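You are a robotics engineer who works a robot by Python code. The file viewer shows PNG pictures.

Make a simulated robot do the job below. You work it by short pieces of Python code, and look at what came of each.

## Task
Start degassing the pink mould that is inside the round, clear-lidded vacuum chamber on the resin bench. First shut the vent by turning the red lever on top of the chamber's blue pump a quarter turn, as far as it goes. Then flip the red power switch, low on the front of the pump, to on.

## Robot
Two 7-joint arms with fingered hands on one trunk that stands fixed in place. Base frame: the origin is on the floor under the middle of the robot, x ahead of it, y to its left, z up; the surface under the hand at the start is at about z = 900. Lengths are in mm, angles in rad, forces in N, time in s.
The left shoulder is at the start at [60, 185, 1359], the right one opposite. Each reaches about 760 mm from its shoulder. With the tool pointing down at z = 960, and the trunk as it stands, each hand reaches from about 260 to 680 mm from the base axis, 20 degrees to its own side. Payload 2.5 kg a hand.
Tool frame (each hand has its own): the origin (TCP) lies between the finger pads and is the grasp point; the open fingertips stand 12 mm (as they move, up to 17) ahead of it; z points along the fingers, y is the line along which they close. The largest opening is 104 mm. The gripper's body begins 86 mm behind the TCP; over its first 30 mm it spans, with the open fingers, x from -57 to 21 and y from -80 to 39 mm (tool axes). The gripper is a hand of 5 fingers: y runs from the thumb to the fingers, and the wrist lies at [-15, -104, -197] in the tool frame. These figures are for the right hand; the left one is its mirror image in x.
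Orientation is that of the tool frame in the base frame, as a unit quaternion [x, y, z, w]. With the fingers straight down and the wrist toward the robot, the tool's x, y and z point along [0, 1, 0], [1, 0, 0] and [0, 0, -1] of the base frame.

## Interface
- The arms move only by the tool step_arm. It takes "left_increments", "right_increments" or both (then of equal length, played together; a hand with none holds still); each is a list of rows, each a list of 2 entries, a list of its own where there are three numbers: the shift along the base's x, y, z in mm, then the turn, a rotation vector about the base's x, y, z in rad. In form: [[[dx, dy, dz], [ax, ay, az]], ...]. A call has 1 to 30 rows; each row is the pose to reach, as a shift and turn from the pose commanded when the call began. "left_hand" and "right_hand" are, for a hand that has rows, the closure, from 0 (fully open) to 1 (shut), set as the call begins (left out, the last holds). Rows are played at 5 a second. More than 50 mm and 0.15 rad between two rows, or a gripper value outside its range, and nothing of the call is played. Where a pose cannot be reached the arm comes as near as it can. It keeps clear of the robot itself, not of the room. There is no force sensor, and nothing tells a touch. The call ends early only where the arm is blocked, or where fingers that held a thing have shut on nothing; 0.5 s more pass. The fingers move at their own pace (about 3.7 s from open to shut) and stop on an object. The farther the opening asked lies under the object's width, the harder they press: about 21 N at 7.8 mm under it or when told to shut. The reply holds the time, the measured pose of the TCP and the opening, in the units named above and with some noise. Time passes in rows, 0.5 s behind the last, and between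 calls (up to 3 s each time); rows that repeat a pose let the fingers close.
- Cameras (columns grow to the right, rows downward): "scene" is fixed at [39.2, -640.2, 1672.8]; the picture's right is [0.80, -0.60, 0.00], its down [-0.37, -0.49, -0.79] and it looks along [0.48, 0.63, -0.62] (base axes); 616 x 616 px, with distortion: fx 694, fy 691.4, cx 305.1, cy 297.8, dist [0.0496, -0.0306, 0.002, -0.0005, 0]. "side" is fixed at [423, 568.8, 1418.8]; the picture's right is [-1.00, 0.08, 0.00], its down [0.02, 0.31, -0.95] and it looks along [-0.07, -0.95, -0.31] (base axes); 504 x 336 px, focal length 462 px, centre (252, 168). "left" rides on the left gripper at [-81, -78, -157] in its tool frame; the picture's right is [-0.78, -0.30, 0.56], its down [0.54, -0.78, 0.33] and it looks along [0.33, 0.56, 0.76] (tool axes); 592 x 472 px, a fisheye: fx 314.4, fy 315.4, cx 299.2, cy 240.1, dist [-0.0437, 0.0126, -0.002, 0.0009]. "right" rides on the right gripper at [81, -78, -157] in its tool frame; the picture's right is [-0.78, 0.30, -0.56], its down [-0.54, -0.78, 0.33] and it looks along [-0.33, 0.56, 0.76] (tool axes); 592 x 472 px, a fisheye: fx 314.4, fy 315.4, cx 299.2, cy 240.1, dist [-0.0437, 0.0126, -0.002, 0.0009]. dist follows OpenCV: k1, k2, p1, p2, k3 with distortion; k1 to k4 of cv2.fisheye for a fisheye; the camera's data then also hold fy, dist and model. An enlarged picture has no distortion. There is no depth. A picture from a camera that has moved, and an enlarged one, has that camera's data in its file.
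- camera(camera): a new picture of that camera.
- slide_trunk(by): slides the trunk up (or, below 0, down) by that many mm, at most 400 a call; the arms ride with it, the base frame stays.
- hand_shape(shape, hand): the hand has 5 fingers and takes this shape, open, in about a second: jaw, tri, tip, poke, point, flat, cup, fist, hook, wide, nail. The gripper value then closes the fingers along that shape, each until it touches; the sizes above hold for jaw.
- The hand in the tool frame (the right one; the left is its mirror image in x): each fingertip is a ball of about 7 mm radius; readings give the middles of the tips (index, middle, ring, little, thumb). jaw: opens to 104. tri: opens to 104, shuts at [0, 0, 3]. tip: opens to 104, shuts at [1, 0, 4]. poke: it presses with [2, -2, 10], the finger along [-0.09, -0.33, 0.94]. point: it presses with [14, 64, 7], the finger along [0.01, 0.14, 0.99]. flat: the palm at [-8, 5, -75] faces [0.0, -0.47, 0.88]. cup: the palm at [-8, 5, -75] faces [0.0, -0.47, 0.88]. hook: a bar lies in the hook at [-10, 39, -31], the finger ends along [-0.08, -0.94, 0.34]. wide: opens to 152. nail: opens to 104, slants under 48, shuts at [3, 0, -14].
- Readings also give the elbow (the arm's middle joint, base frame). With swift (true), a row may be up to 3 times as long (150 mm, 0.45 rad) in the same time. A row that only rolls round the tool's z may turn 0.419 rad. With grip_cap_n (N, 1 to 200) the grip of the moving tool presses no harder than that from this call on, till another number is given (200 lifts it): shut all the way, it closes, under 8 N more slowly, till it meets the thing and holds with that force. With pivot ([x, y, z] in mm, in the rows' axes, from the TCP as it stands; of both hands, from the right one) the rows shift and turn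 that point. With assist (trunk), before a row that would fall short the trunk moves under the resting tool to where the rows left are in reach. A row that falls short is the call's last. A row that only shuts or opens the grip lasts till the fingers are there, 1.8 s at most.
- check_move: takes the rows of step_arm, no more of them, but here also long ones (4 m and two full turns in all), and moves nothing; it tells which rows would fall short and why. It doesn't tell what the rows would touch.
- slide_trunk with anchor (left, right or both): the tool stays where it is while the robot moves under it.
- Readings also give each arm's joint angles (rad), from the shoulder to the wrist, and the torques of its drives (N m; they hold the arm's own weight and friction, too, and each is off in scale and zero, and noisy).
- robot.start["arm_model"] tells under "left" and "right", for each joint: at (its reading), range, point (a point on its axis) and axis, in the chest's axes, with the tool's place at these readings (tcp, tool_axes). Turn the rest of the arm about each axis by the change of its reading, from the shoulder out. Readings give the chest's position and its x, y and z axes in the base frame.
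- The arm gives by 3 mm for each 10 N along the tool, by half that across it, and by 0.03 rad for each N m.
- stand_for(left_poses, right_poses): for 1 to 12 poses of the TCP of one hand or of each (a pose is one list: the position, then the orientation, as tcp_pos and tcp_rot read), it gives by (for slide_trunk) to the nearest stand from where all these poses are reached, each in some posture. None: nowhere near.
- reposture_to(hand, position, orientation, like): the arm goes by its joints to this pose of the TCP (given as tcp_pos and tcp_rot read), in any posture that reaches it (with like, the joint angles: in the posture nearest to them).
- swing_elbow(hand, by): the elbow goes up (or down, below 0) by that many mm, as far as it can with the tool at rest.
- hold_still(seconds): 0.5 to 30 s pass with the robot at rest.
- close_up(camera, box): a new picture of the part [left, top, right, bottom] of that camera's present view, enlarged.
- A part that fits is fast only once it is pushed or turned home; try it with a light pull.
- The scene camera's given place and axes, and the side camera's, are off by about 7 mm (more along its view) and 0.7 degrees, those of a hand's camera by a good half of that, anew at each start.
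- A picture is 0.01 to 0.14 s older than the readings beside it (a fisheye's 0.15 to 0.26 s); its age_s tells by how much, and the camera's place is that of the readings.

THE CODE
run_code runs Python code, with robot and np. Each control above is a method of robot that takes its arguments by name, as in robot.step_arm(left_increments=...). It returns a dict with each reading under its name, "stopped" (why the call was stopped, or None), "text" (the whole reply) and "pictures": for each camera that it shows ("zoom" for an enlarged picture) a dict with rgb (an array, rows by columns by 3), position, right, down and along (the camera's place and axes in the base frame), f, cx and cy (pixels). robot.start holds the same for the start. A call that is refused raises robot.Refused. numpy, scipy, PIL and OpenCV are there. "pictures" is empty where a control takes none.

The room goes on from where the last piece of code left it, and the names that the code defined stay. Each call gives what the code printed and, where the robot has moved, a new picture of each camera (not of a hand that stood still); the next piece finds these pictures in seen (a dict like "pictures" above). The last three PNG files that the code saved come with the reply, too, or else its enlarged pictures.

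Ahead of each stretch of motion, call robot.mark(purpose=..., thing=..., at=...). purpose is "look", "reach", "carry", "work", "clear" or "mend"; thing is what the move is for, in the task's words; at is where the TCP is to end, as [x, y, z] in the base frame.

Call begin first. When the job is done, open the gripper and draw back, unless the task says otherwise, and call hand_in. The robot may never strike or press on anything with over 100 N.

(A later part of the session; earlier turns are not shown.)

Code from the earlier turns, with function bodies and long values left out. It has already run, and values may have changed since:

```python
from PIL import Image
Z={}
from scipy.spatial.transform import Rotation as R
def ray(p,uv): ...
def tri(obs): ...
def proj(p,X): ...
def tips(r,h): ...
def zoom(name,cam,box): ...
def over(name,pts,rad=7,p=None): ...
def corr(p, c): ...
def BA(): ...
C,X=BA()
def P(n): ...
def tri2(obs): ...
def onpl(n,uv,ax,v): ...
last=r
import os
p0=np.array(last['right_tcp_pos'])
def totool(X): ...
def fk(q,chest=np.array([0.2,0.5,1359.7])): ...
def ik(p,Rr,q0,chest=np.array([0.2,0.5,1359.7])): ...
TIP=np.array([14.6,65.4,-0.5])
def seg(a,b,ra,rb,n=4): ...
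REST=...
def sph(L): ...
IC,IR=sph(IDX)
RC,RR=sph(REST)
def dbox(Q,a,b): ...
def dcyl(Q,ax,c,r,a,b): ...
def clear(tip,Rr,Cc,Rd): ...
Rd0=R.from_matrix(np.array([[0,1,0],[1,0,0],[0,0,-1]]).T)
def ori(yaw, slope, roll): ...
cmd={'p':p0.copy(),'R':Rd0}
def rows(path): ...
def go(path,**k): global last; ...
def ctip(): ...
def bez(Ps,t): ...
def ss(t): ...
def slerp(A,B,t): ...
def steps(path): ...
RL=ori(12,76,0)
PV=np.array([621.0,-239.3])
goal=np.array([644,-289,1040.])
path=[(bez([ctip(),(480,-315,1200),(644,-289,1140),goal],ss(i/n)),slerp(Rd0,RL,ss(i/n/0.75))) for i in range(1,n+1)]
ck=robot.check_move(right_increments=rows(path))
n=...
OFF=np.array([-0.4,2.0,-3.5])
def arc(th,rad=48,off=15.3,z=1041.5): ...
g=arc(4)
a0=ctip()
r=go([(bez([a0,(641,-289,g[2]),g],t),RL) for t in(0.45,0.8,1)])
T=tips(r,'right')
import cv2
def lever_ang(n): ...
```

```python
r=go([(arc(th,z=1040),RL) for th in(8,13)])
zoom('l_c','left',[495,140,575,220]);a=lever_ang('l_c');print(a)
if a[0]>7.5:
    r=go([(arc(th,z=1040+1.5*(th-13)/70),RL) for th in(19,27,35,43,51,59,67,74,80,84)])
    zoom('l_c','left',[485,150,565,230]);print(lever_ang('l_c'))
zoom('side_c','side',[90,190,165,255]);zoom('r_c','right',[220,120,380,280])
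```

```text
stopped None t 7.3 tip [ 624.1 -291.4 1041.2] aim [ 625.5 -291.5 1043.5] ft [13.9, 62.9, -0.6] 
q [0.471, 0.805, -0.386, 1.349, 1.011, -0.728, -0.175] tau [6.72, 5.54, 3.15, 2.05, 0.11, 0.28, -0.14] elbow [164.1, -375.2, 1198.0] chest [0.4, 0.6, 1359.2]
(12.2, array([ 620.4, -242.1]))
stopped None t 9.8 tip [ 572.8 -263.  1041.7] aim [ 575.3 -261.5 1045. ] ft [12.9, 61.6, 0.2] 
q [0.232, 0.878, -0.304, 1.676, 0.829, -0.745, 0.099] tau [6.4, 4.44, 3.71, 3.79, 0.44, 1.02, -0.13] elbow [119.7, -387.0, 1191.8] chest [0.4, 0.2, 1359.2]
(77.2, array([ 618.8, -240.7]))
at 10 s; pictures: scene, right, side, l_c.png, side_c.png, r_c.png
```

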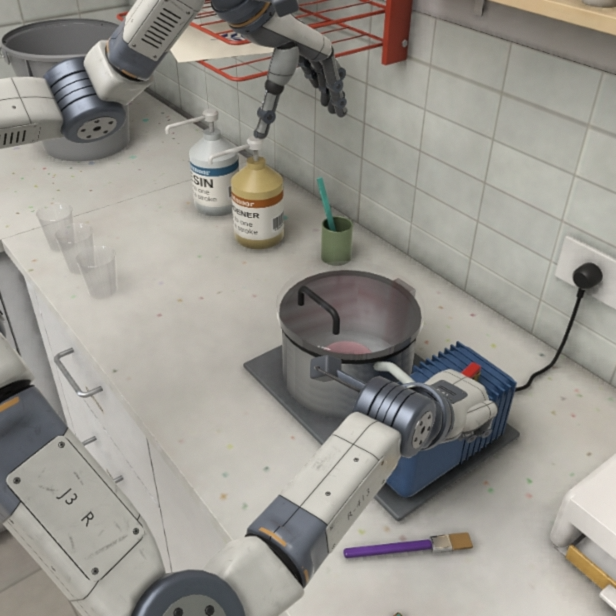

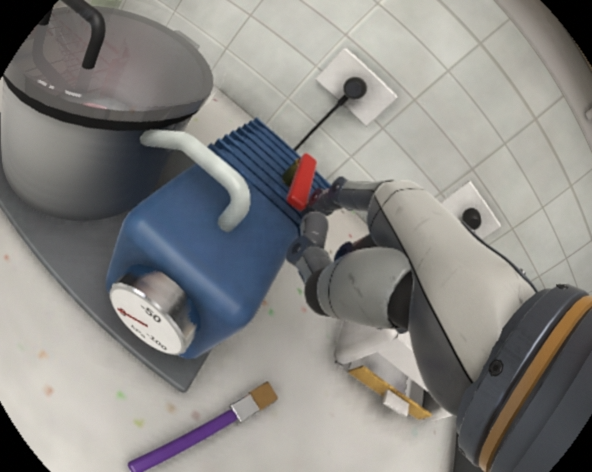

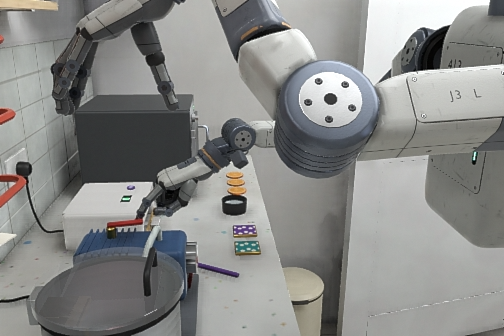

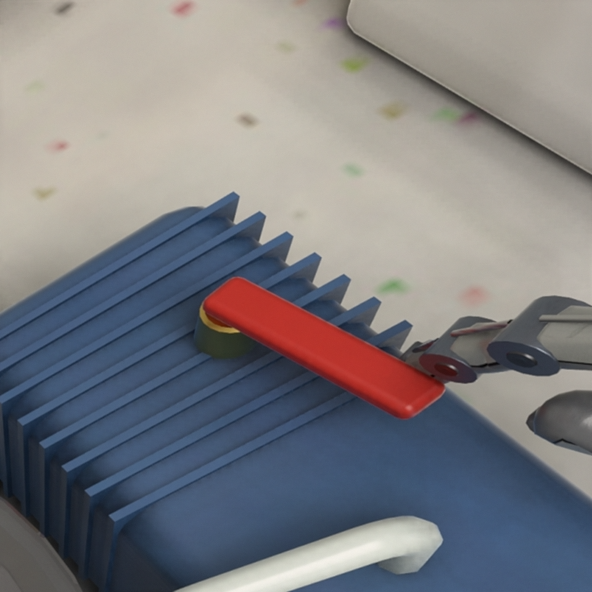

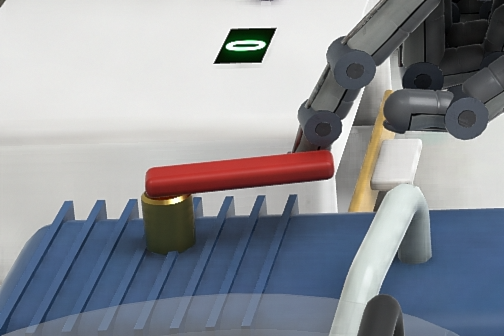

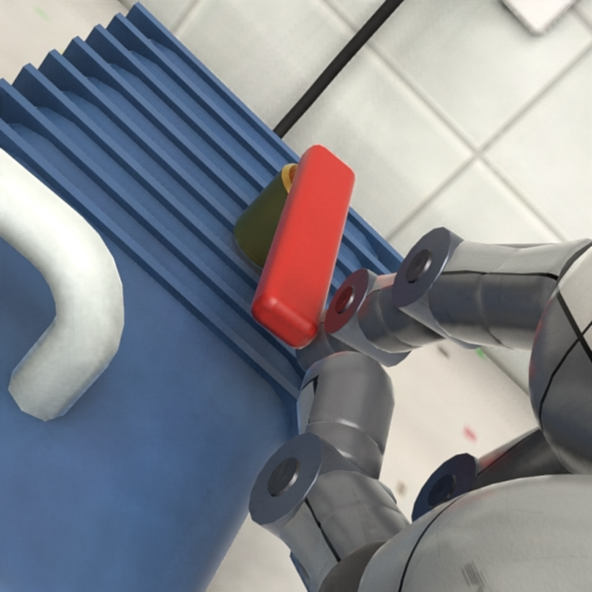

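```python
a0=ctip()
r=go([(a0+np.array([1.0,13.5,0])*t,RL) for t in(0.35,0.65,0.87,1)])
zoom('l_d','left',[485,150,565,230]);print(lever_ang('l_d'),r['right_tcp_pos'],cmd['p'].round(1))
zoom('side_d','side',[90,190,165,255]);zoom('r_d','right',[220,120,380,280])
```

```text
stopped None t 11.1 tip [ 570.8 -254.3 1042.5] aim [ 576.3 -248.  1045. ] ft [12.5, 59.9, 0.5] 
q [0.236, 0.85, -0.307, 1.698, 0.771, -0.77, 0.14] tau [6.71, 1.94, 2.86, 5.24, 0.82, 1.61, -0.01] elbow [119.5, -387.4, 1185.5] chest [0.0, -0.1, 1359.3]
(88.0, array([ 619.2, -240.3])) [516.2, -278.2, 1028.5] [ 517.3 -275.5 1028.7]
at 11 s; pictures: scene, right, side, l_d.png, side_d.png, r_d.png
```

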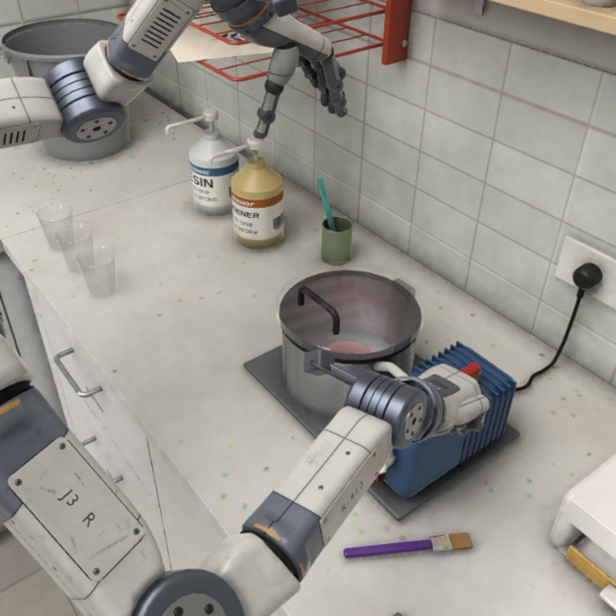

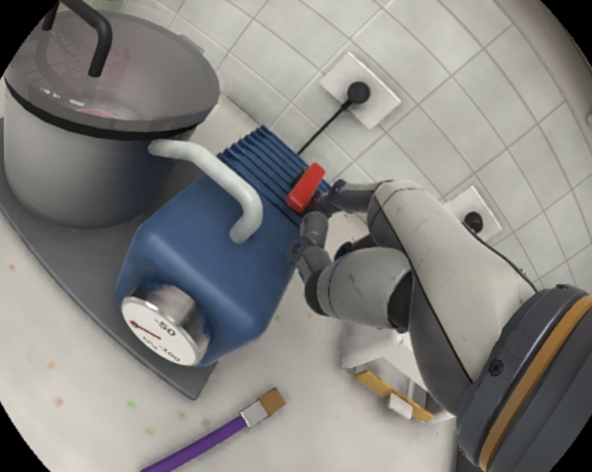

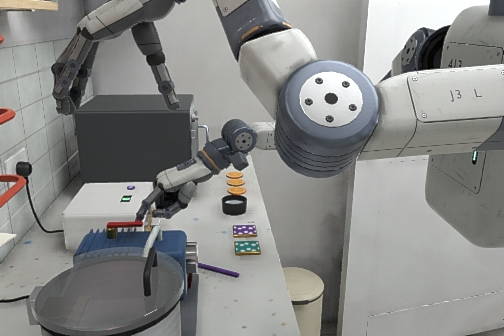

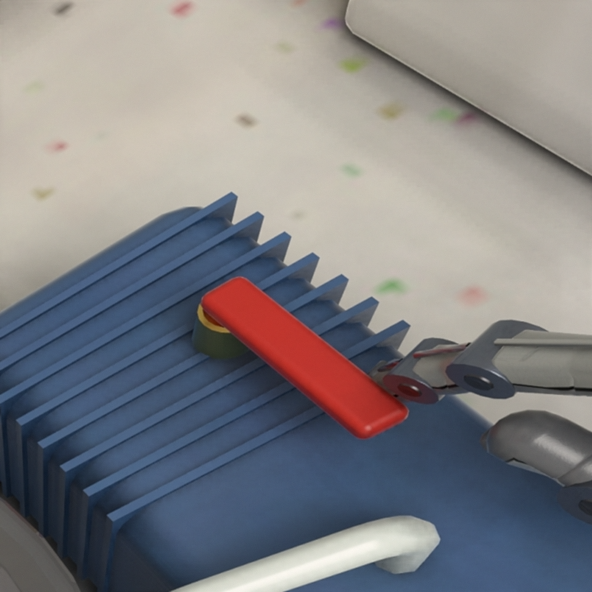

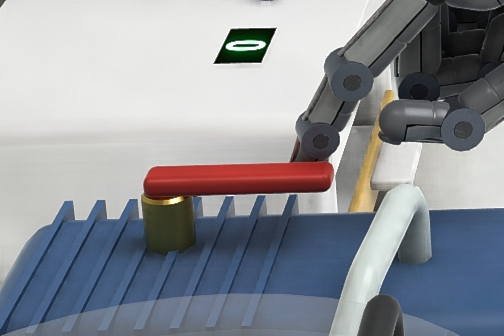

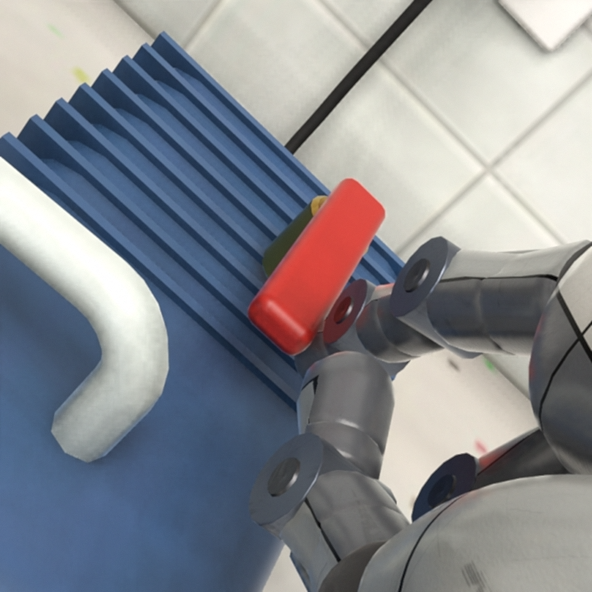

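```python
def lever_dir(n):
    im=Z[n]['rgb'].astype(int);m=((im[...,0]>110)&(im[...,0]-im[...,1]>70)).astype(np.uint8)
    m=cv2.morphologyEx(m,cv2.MORPH_OPEN,np.ones((5,5),np.uint8))
    cs,_=cv2.findContours(m,cv2.RETR_EXTERNAL,cv2.CHAIN_APPROX_NONE);c=max(cs,key=cv2.contourArea)[:,0].astype(float);p=P(n)
    d=p['along']+np.outer((c[:,0]-p['cx'])/p['f'],p['right'])+np.outer((c[:,1]-p['cy'])/p['f'],p['down'])
    Q=(p['position']+d*((1044-p['position'][2])/d[:,2])[:,None])[:,:2]
    mu=Q.mean(0);V=np.linalg.svd(Q-mu)[2];s=(Q-mu)@V[0];t=(Q-mu)@V[1];out=[]
    for sg in(1,-1):
        E=Q[(abs(s)<20)&(t*sg>0)];w=np.linalg.svd(E-E.mean(0))[2][0]
        if w@(mu-PV)<0:w=-w
        out.append(round(float(np.degrees(np.arctan2(-w[0],-w[1]))),1))
    return out
for n in('l_lever','r_lever','s_lever','side_lever','l_c','l_d','side_d','r_d'): print(n,lever_dir(n))
```

```text
l_lever [0.1, -0.3]
r_lever [0.3, 0.2]
s_lever [-0.0, 0.1]
side_lever [-0.0, 0.4]
l_c [79.1, 79.3]
l_d [89.8, 90.3]
side_d [89.0, 89.7]
r_d [91.0, 89.9]
at 11 s; pictures: none, as the robot has not moved
```

```python
mp,e=tri2({'l_a':(464,235),'side_a':(306,97)});print('mid pip',RL.inv().apply(mp+[-1.5,-2,1.5]-np.array([585.4,-315.8,1023.0])).round(1),e)
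mp,e=tri2({'l_b':(502,244),'side_b':(333,83)});print('mid pip',RL.inv().apply(mp+[-1.5,-2,1.5]-(arc(4)-RL.apply(TIP))).round(1),e)
TIP=np.array([14.1,63.6,0.0])
REST2=REST+[(np.array((17,8,-28.)),13),(np.array((15,-20,-42.)),13)]+seg((20,-71,-153),(81,-84,-165),10,10)
RC,RR=sph(REST2)
RS=ori(-30,21,-92)
for z in(933,935): print(clear(np.array([469,-225,z]),RS,RC,RR),clear(np.array([469,-225,z]),RS,IC,IR)['gauge'])
a0=ctip();pre=np.array([443,-225.5,937.])
n=24
Ps=[a0,a0+[0,-45,30],(520,-290,1110),(380,-250,1060),(375,-226,950),pre]
path=[(bez(Ps,ss(i/n)*0.7+0.3*i/n),slerp(RL,RS,ss((i/n-0.1)/0.75))) for i in range(1,n+1)]
print(steps(path))
q=np.array(last['right_joint angles'])
for t,Rr in path:
    b=clear(t,Rr,RC,RR);a=clear(t,Rr,IC,IR);q,e=ik(t-Rr.apply(TIP),Rr,q)
    print(t.round(),min(b,key=b.get),min(b.values()),min(a,key=a.get),min(a.values()),q.round(2),round(e,1))
print(robot.check_move(right_increments=rows(path))['text'])
```

```text
mid pip [ -4.8  21.6 -29.4] [0.0, 0.0]
mid pip [ -2.6  22.3 -29.4] [0.2, 0.2]
{'bench': 25.2, 'brush': 18.1, 'plate': 37.3, 'pump': 28.0, 'gauge': 7.0, 'chamber': 103.9, 'handle': 162.7, 'hose': 76.8, 'box': 189.9} 2.5
{'bench': 26.3, 'brush': 20.1, 'plate': 38.8, 'pump': 28.0, 'gauge': 7.0, 'chamber': 103.9, 'handle': 161.6, 'hose': 76.2, 'box': 189.9} 0.7
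(np.float64(16.77456583167948), 0.11563170361383489)
[ 575. -252. 1047.] hose 18.8 pump 20.4 [ 0.24  0.86 -0.31  1.7   0.79 -0.77  0.12] 0.0
[ 574. -257. 1050.] hose 24.5 pump 23.9 [ 0.24  0.88 -0.3   1.7   0.81 -0.77  0.12] 0.0
[ 572. -262. 1054.] hose 31.0 pump 28.2 [ 0.23  0.9  -0.29  1.71  0.84 -0.76  0.11] 0.0
[ 569. -267. 1059.] hose 37.7 pump 33.0 [ 0.21  0.93 -0.28  1.72  0.85 -0.76  0.09] 0.0
[ 564. -271. 1064.] pump 43.9 hose 36.8 [ 0.18  0.96 -0.27  1.75  0.84 -0.74  0.08] 0.0
[ 556. -275. 1069.] pump 48.2 hose 39.6 [ 0.14  1.   -0.24  1.8   0.82 -0.72  0.07] 0.0
[ 545. -277. 1072.] pump 51.4 hose 42.5 [ 0.07  1.04 -0.21  1.85  0.78 -0.68  0.06] 0.0
[ 532. -277. 1074.] pump 53.3 hose 43.8 [-0.03  1.08 -0.16  1.92  0.71 -0.64  0.06] 0.0
[ 516. -276. 1074.] pump 56.0 hose 42.8 [-0.16  1.1  -0.09  1.99  0.62 -0.6   0.06] 0.0
[ 498. -274. 1071.] pump 57.7 hose 44.1 [-0.31  1.09  0.    2.06  0.51 -0.57  0.03] 0.0
[ 480. -270. 1065.] pump 59.7 pump 38.7 [-0.44  1.04  0.08  2.11  0.38 -0.53 -0.01] 0.0
[ 461. -265. 1056.] pump 65.0 pump 33.8 [-0.55  0.98  0.12  2.16  0.26 -0.48 -0.08] 0.0
[ 445. -259. 1045.] gauge 67.2 pump 35.9 [-0.63  0.91  0.13  2.18  0.13 -0.42 -0.15] 0.0
[ 430. -253. 1031.] gauge 69.6 gauge 32.0 [-0.68  0.83  0.12  2.17  0.01 -0.35 -0.22] 0.0
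[ 419. -247. 1017.] gauge 73.8 gauge 34.2 [-0.7   0.75  0.1   2.15 -0.11 -0.27 -0.29] 0.0
[ 411. -242. 1001.] gauge 73.6 gauge 40.5 [-0.71  0.68  0.08  2.1  -0.2  -0.2  -0.36] 0.0
[ 407. -237.  986.] gauge 72.2 gauge 44.2 [-0.7   0.62  0.06  2.05 -0.28 -0.12 -0.43] 0.0
[ 407. -233.  973.] brush 62.6 gauge 44.1 [-0.67  0.57  0.04  1.99 -0.34 -0.06 -0.48] 0.0
[ 411. -230.  961.] brush 51.3 gauge 40.9 [-0.63  0.53  0.02  1.93 -0.37 -0.02 -0.51] 0.0
[ 416. -228.  952.] brush 40.8 gauge 35.2 [-0.6   0.51  0.    1.88 -0.4   0.01 -0.54] 0.0
[ 424. -227.  945.] brush 32.2 gauge 28.4 [-0.56  0.5  -0.02  1.84 -0.4   0.01 -0.54] 0.0
[ 431. -226.  941.] brush 26.3 gauge 22.0 [-0.52  0.5  -0.03  1.81 -0.4   0.01 -0.54] 0.0
[ 438. -226.  938.] brush 23.4 gauge 16.7 [-0.49  0.5  -0.05  1.78 -0.4   0.01 -0.54] 0.0
[ 443. -226.  937.] brush 22.1 gauge 13.0 [-0.47  0.5  -0.06  1.77 -0.4   0.01 -0.54] 0.0
every row is in reach
right fingertips at the last pose, as now bent (base frame): [[443.0, -229.0, 938.0], [370.0, -263.0, 981.0], [370.0, -265.0, 997.0], [370.0, -265.0, 1011.0], [404.0, -240.0, 944.0]]
at 11 s; pictures: scene, side
```

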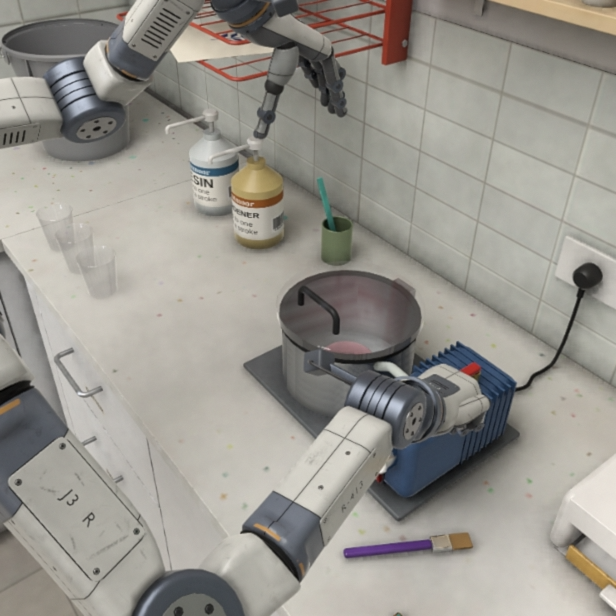

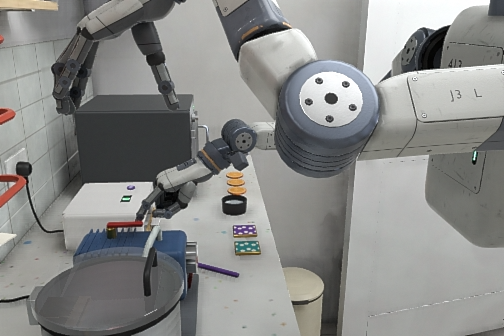

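```python
RS=ori(-28,20,-91)
print(clear(np.array([470,-225,931]),RS,RC,RR))
n=21
pre=np.array([443,-225.5,936.]);Ps[-1]=pre
path=[(bez(Ps,ss(i/n)*0.7+0.3*i/n),slerp(RL,RS,ss((i/n-0.08)/0.82))) for i in range(1,n+1)]
print(steps(path))
ck=robot.check_move(right_increments=rows(path));print(ck['text'])
if 'every row is in reach' in ck['text']:
    robot.mark(purpose="reach",thing="red power switch",at=list(map(float,pre-RS.apply(TIP))))
    r=go(path);T=tips(r,'right')
    zoom('l_e','left',[485,150,565,230]);print('lever',lever_dir('l_e'));os.remove('l_e.png')
    zoom('side_e','side',[175,245,250,300]);zoom('s_e','scene',[325,425,425,525]);zoom('r_e','right',[240,140,360,260])
    for n_ in('side_e','s_e','r_e'):print(n_,proj(P(n_),T[0]).round())
```

```text
{'bench': 19.1, 'brush': 14.8, 'plate': 34.3, 'pump': 27.4, 'gauge': 6.4, 'chamber': 104.6, 'handle': 165.0, 'hose': 77.4, 'box': 188.4}
(np.float64(19.55040505083782), 0.12228348733654382)
every row is in reach
right fingertips at the last pose, as now bent (base frame): [[443.0, -229.0, 937.0], [370.0, -266.0, 978.0], [370.0, -267.0, 994.0], [369.0, -268.0, 1008.0], [404.0, -241.0, 942.0]]
stopped None t 15.8 tip [ 441.3 -224.2  936.6] aim [ 443.  -225.5  936. ] ft [14.1, 63.0, -1.0] 
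q [-0.461, 0.499, -0.049, 1.731, -0.464, 0.082, -0.478] tau [1.89, 3.42, 1.76, 4.21, 0.21, 0.64, 0.08] elbow [-27.2, -312.6, 1137.2] chest [-0.0, -0.0, 1357.3]
lever [89.8, 89.9]
side_e [222. 189.]
s_e [196. 342.]
r_e [339. 344.]
at 16 s; pictures: scene, right, side, side_e.png, s_e.png, r_e.png
```

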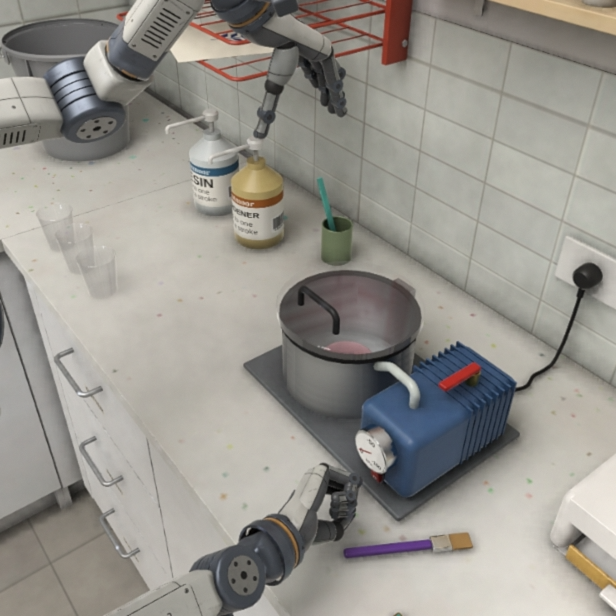

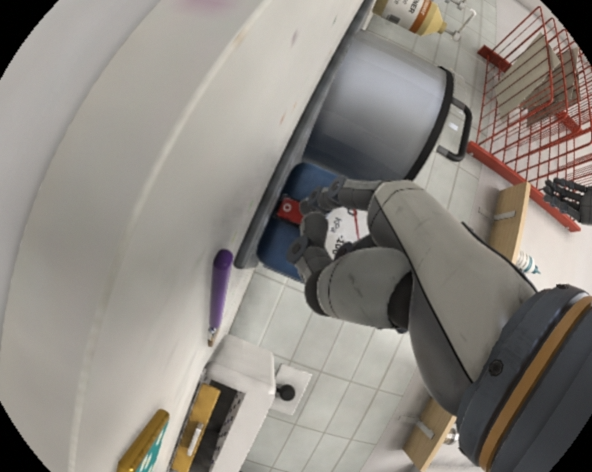

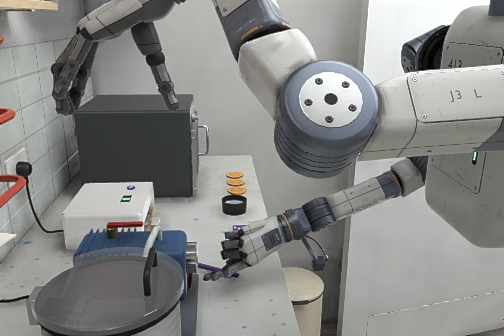

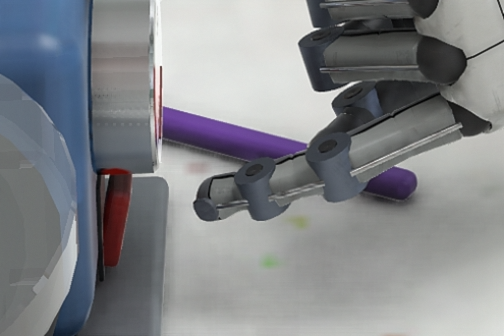

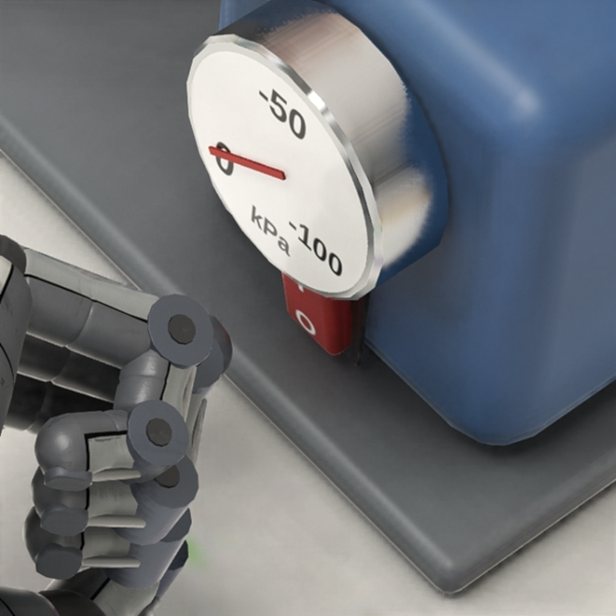

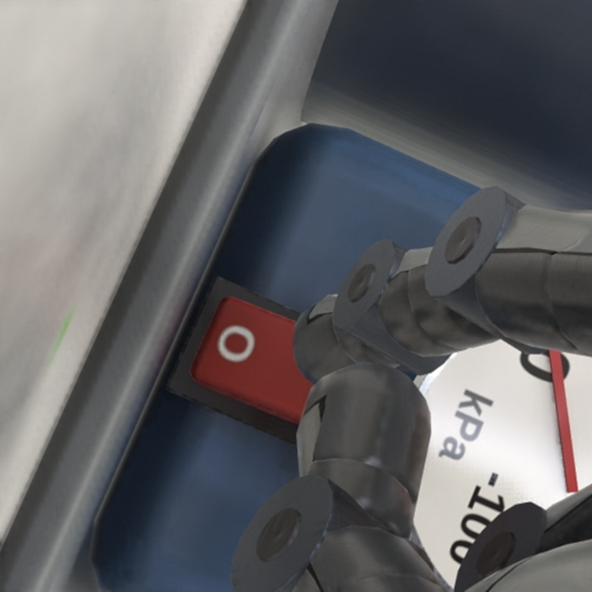

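```python
print('O',proj(P('r_e'),X['O']).round(1),tri2({'r_e':(236,343),'s_e':(305,322)}),onpl('r_e',(236,343),0,473.3))
print('tip',tri2({'side_e':(217,196),'s_e':(197,346)}),tri2({'side_e':(217,196),'s_e':(197,346),'r_e':(334,345)}))
print('dip top',tri2({'side_e':(255,171),'r_e':(0,0)})[0][0],onpl('side_e',(255,171),1,-218))
print('pip top',tri2({'side_e':(328,146),'s_e':(182,330)}))
print('mid pip',onpl('side_e',(300,45),1,-250))
for uv in[(226,296),(190,376),(296,322),(297,426),(424,380)]:print(onpl('r_e',uv,0,473),onpl('r_e',uv,0,460))
print(robot.check_move(right_increments=rows([(ctip()+[28,0,-2],RS)]))['text'])
```

```text
O [221.9 338.5] (array([ 471.7, -225. ,  921.3]), [0.6, 0.6]) [ 473.3 -224.1  921.4]
tip (array([ 442.5, -223.8,  934.1]), [0.4, 0.4]) (array([ 442.3, -224.1,  935. ]), [0.9, 0.6, 1.0])
dip top 418.0 [ 430.4 -218.   946.4]
pip top (array([ 418.1, -229.6,  953.7]), [12.2, 12.2])
mid pip [ 415.4 -250.   973.3]
[ 473.  -217.4  916.7] [ 460.  -220.3  917.4]
[ 473.  -232.6  916.6] [ 460.  -234.6  917.3]
[ 473.  -216.7  929.4] [ 460.  -219.6  929.4]
[ 473.  -233.1  936.6] [ 460.  -235.1  936.2]
[ 473.  -216.9  953.5] [ 460.  -219.8  952.2]
every row is in reach
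right fingertips at the last pose, as now bent (base frame): [[471.0, -225.0, 934.0], [398.0, -266.0, 976.0], [398.0, -267.0, 992.0], [397.0, -268.0, 1006.0], [432.0, -241.0, 940.0]]
at 16 s; pictures: scene, side
```

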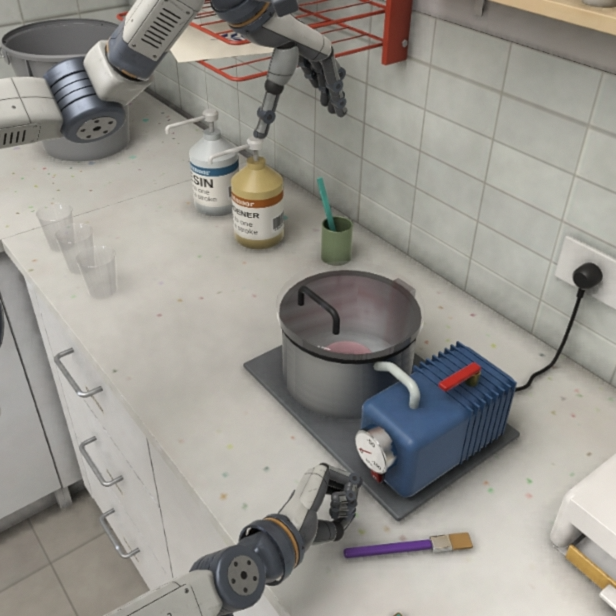

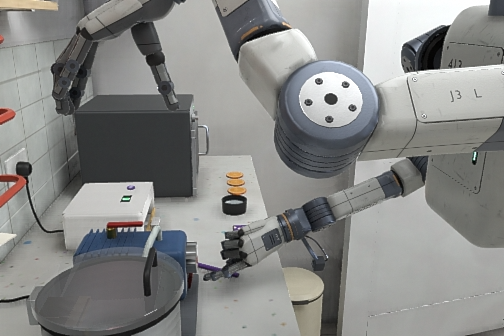

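```python
a0=ctip();g=a0+np.array([25.5,-0.5,1.0])
robot.mark(purpose="work",thing="red power switch",at=list(map(float,g-RS.apply(TIP))))
r=go([(a0+(g-a0)*t,RS) for t in(0.25,0.52,0.73,0.85,0.94,1)])
print(r['right_tcp_pos'],cmd['p'].round(1))
zoom('side_f','side',[175,252,230,297]);zoom('s_f','scene',[325,425,425,525]);zoom('r_f','right',[240,140,360,260])
```

```text
stopped None t 17.4 tip [ 463.8 -225.4  937. ] aim [ 468.5 -226.   937. ] ft [13.8, 61.4, -0.4] 
q [-0.367, 0.538, -0.106, 1.679, -0.449, 0.058, -0.454] tau [4.5, 3.68, 2.71, 4.42, 0.25, 0.46, 0.08] elbow [-7.5, -320.3, 1136.7] chest [-0.6, 1.3, 1358.5]
[440.6, -282.3, 950.8] [ 443.4 -284.4  951.3]
at 17 s; pictures: scene, right, side, side_f.png, s_f.png, r_f.png
```

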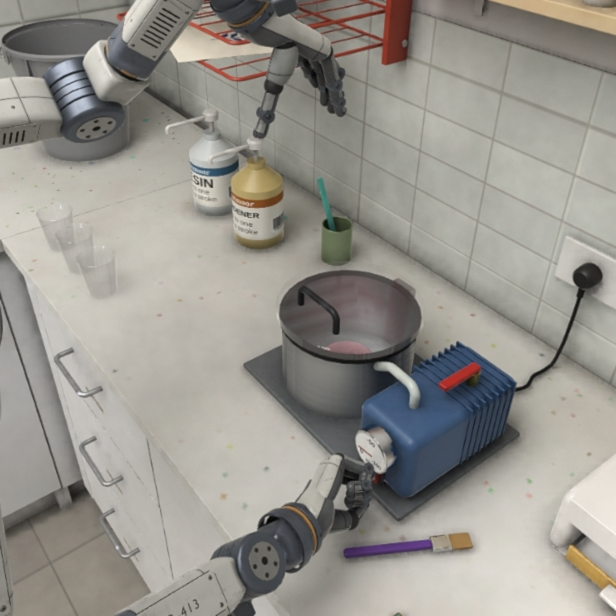

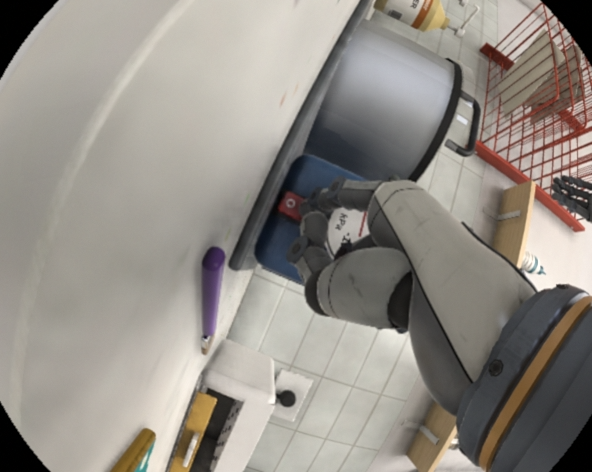

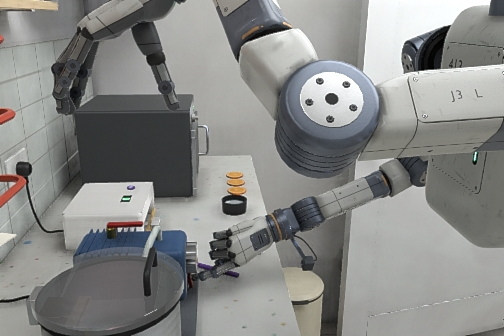

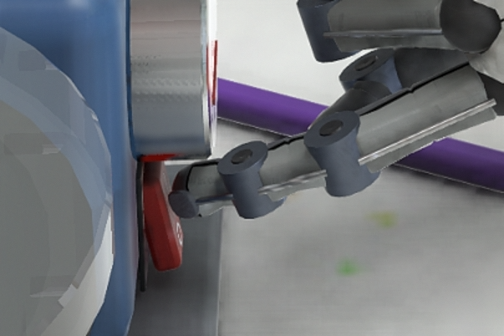

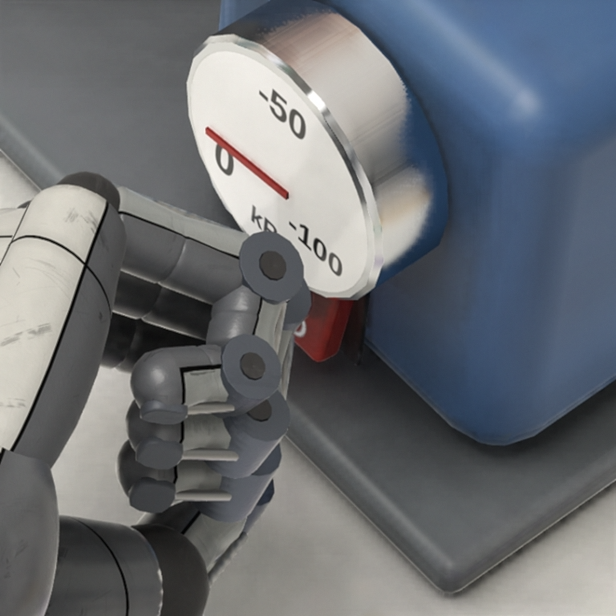

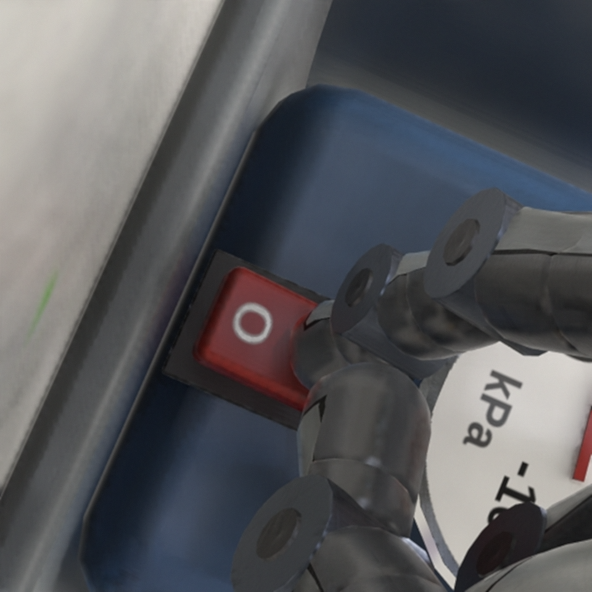

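```python
a0=ctip();g=np.array([385,-260,1075.]);RE=slerp(RS,Rd0,0.35);n=11
path=[(bez([a0,a0+[-55,0,0],(390,-240,975),g],0.7*ss(i/n)+0.3*i/n),slerp(RS,RE,ss((i/n-0.3)/0.7))) for i in range(1,n+1)]
print(steps(path),[min(clear(t,Rr,RC,RR).values()) for t,Rr in path],[clear(t,Rr,IC,IR)['gauge'] for t,Rr in path])
ck=robot.check_move(right_increments=rows(path));print(ck['text'])
if 'every row is in reach' in ck['text']:
    robot.mark(purpose="clear",thing="red power switch",at=list(map(float,g-RE.apply(TIP))))
    r=go(path)
    if r['stopped'] is None:
        r=robot.hand_shape(shape='jaw',hand='right');print(r['right_grip_width'])
    zoom('l_g','left',[485,150,565,230]);print('lever',lever_dir('l_g'))
    zoom('side_g','side',[175,252,230,297]);zoom('s_g','scene',[260,255,530,525])
```

```text
(np.float64(22.14013953655597), 0.10725035811582072) [14.9, 22.3, 26.0, 34.2, 48.9, 67.0, 87.4, 101.0, 112.2, 122.9, 130.7] [2.5, 6.5, 15.0, 26.7, 38.5, 48.2, 55.6, 62.1, 72.9, 85.1, 94.0]
every row is in reach
right fingertips at the last pose, as now bent (base frame): [[383.0, -261.0, 1074.0], [310.0, -292.0, 1120.0], [311.0, -300.0, 1134.0], [313.0, -306.0, 1146.0], [344.0, -266.0, 1085.0]]
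stopped None t 20.2 tip [ 384.8 -261.3 1074. ] aim [ 385. -260. 1075.] ft [13.6, 62.8, 0.4] 
q [-0.963, 0.792, 0.377, 2.468, 0.047, -0.553, -0.122] tau [-0.27, 2.18, 2.83, 3.64, -0.42, 0.85, -0.02] elbow [-81.5, -381.2, 1236.6] chest [-1.0, -0.4, 1358.4]
96.0
lever [89.7, 89.9]
at 22 s; pictures: scene, right, side, l_g.png, side_g.png, s_g.png
```

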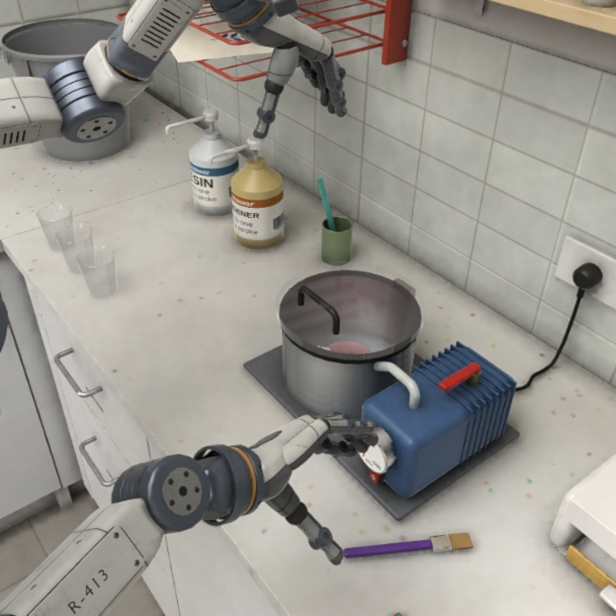

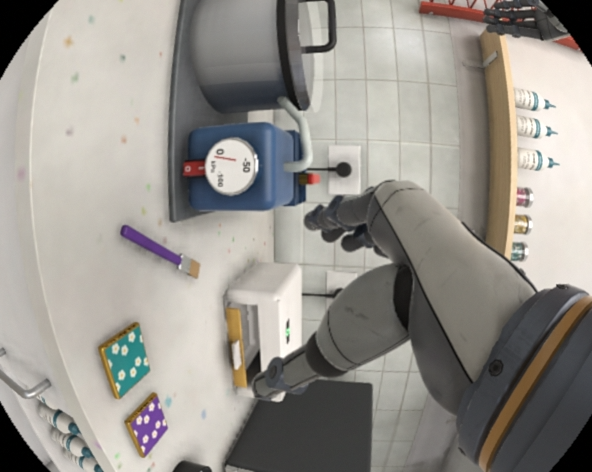

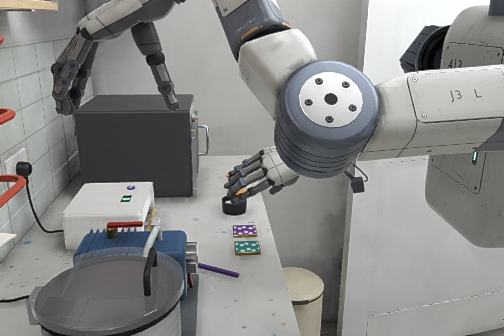

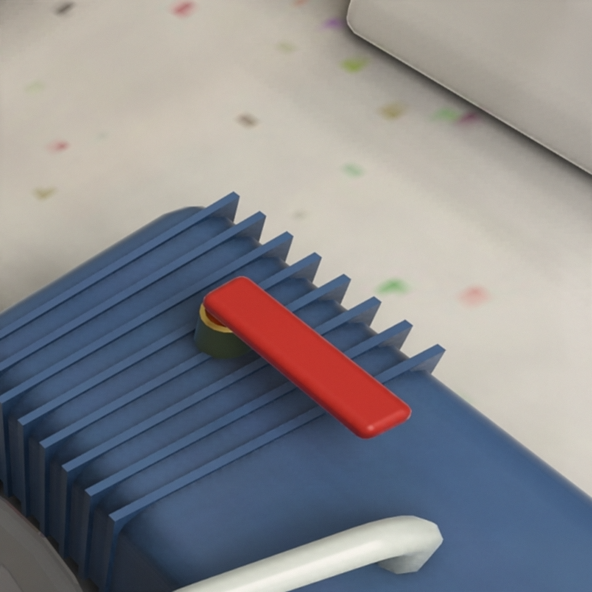

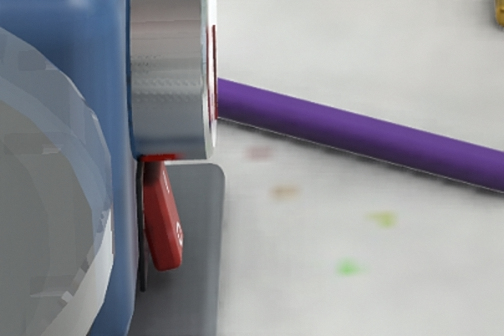

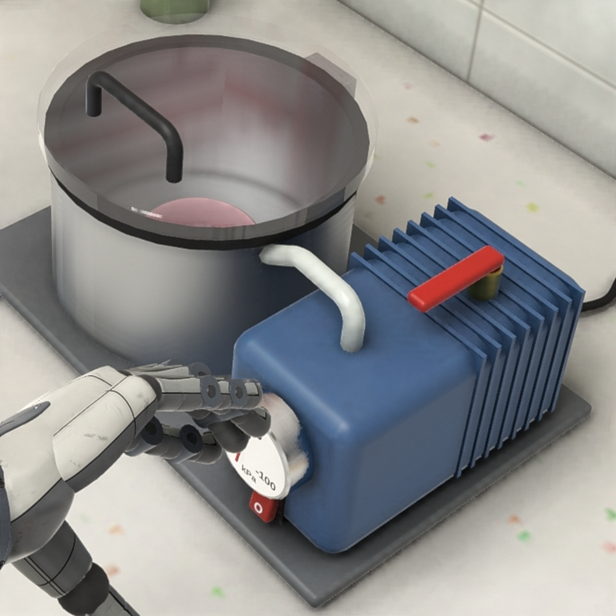

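```python
zoom('r_h','right',[175,115,275,215])
```

```text
at 24 s; pictures: r_h.png
```

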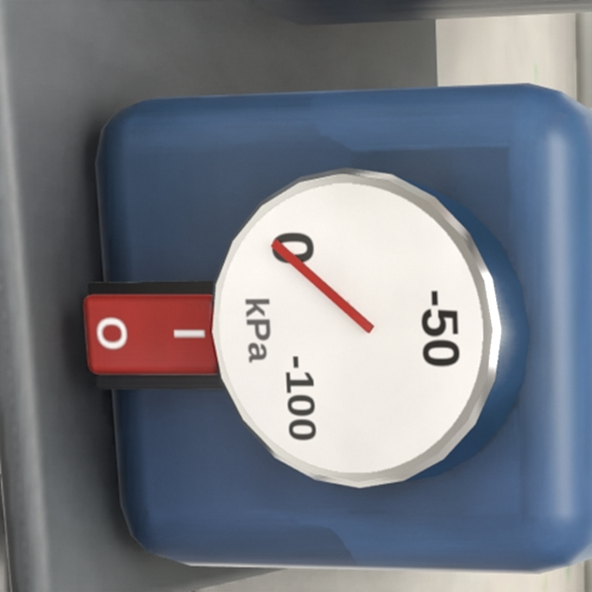

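```python
def needle(n):
    im=Z[n]['rgb'].astype(int);m=(im[...,0]>130)&(im[...,0]-im[...,1]>80);m[:,:235]=0
    v,u=np.nonzero(m);Q=np.c_[u,v].astype(float);w=np.linalg.svd(Q-Q.mean(0),full_matrices=False)[2][0]
    return Q.mean(0).round(),round(float(np.degrees(np.arctan2(w[1],w[0]))%180),1)
zoom('r_i','right',[175,115,275,215]);print(needle('r_h'),needle('r_i'))
Image.fromarray(seen['right']['rgb'][115:215,175:275]).resize((592,592),Image.BICUBIC).save('prev.png') if 'right' in seen else None
```

```text
(array([321., 285.]), 41.8) (array([321., 285.]), 61.2)
at 26 s; pictures: r_i.png, prev.png
```

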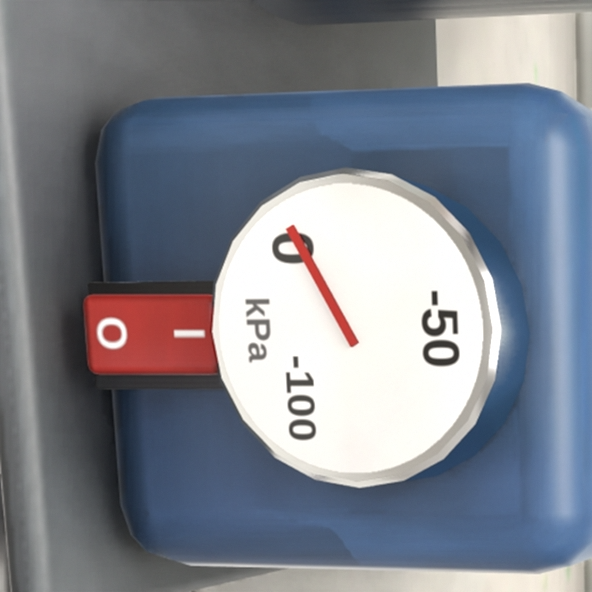

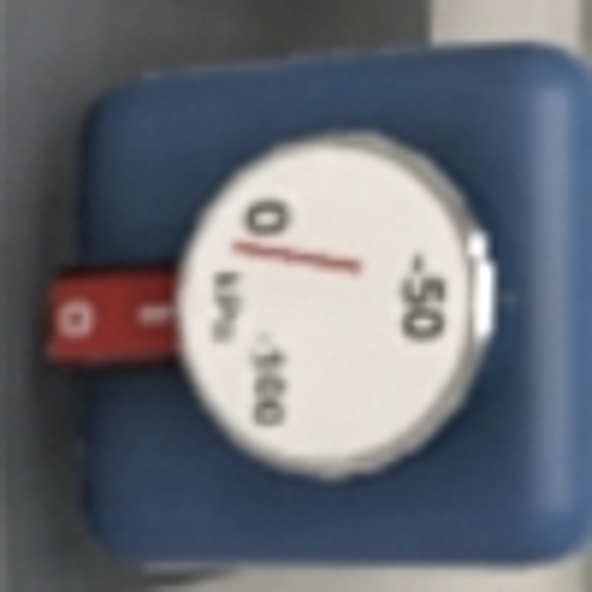

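Request:
hand_in()

```text
Handed in.
```

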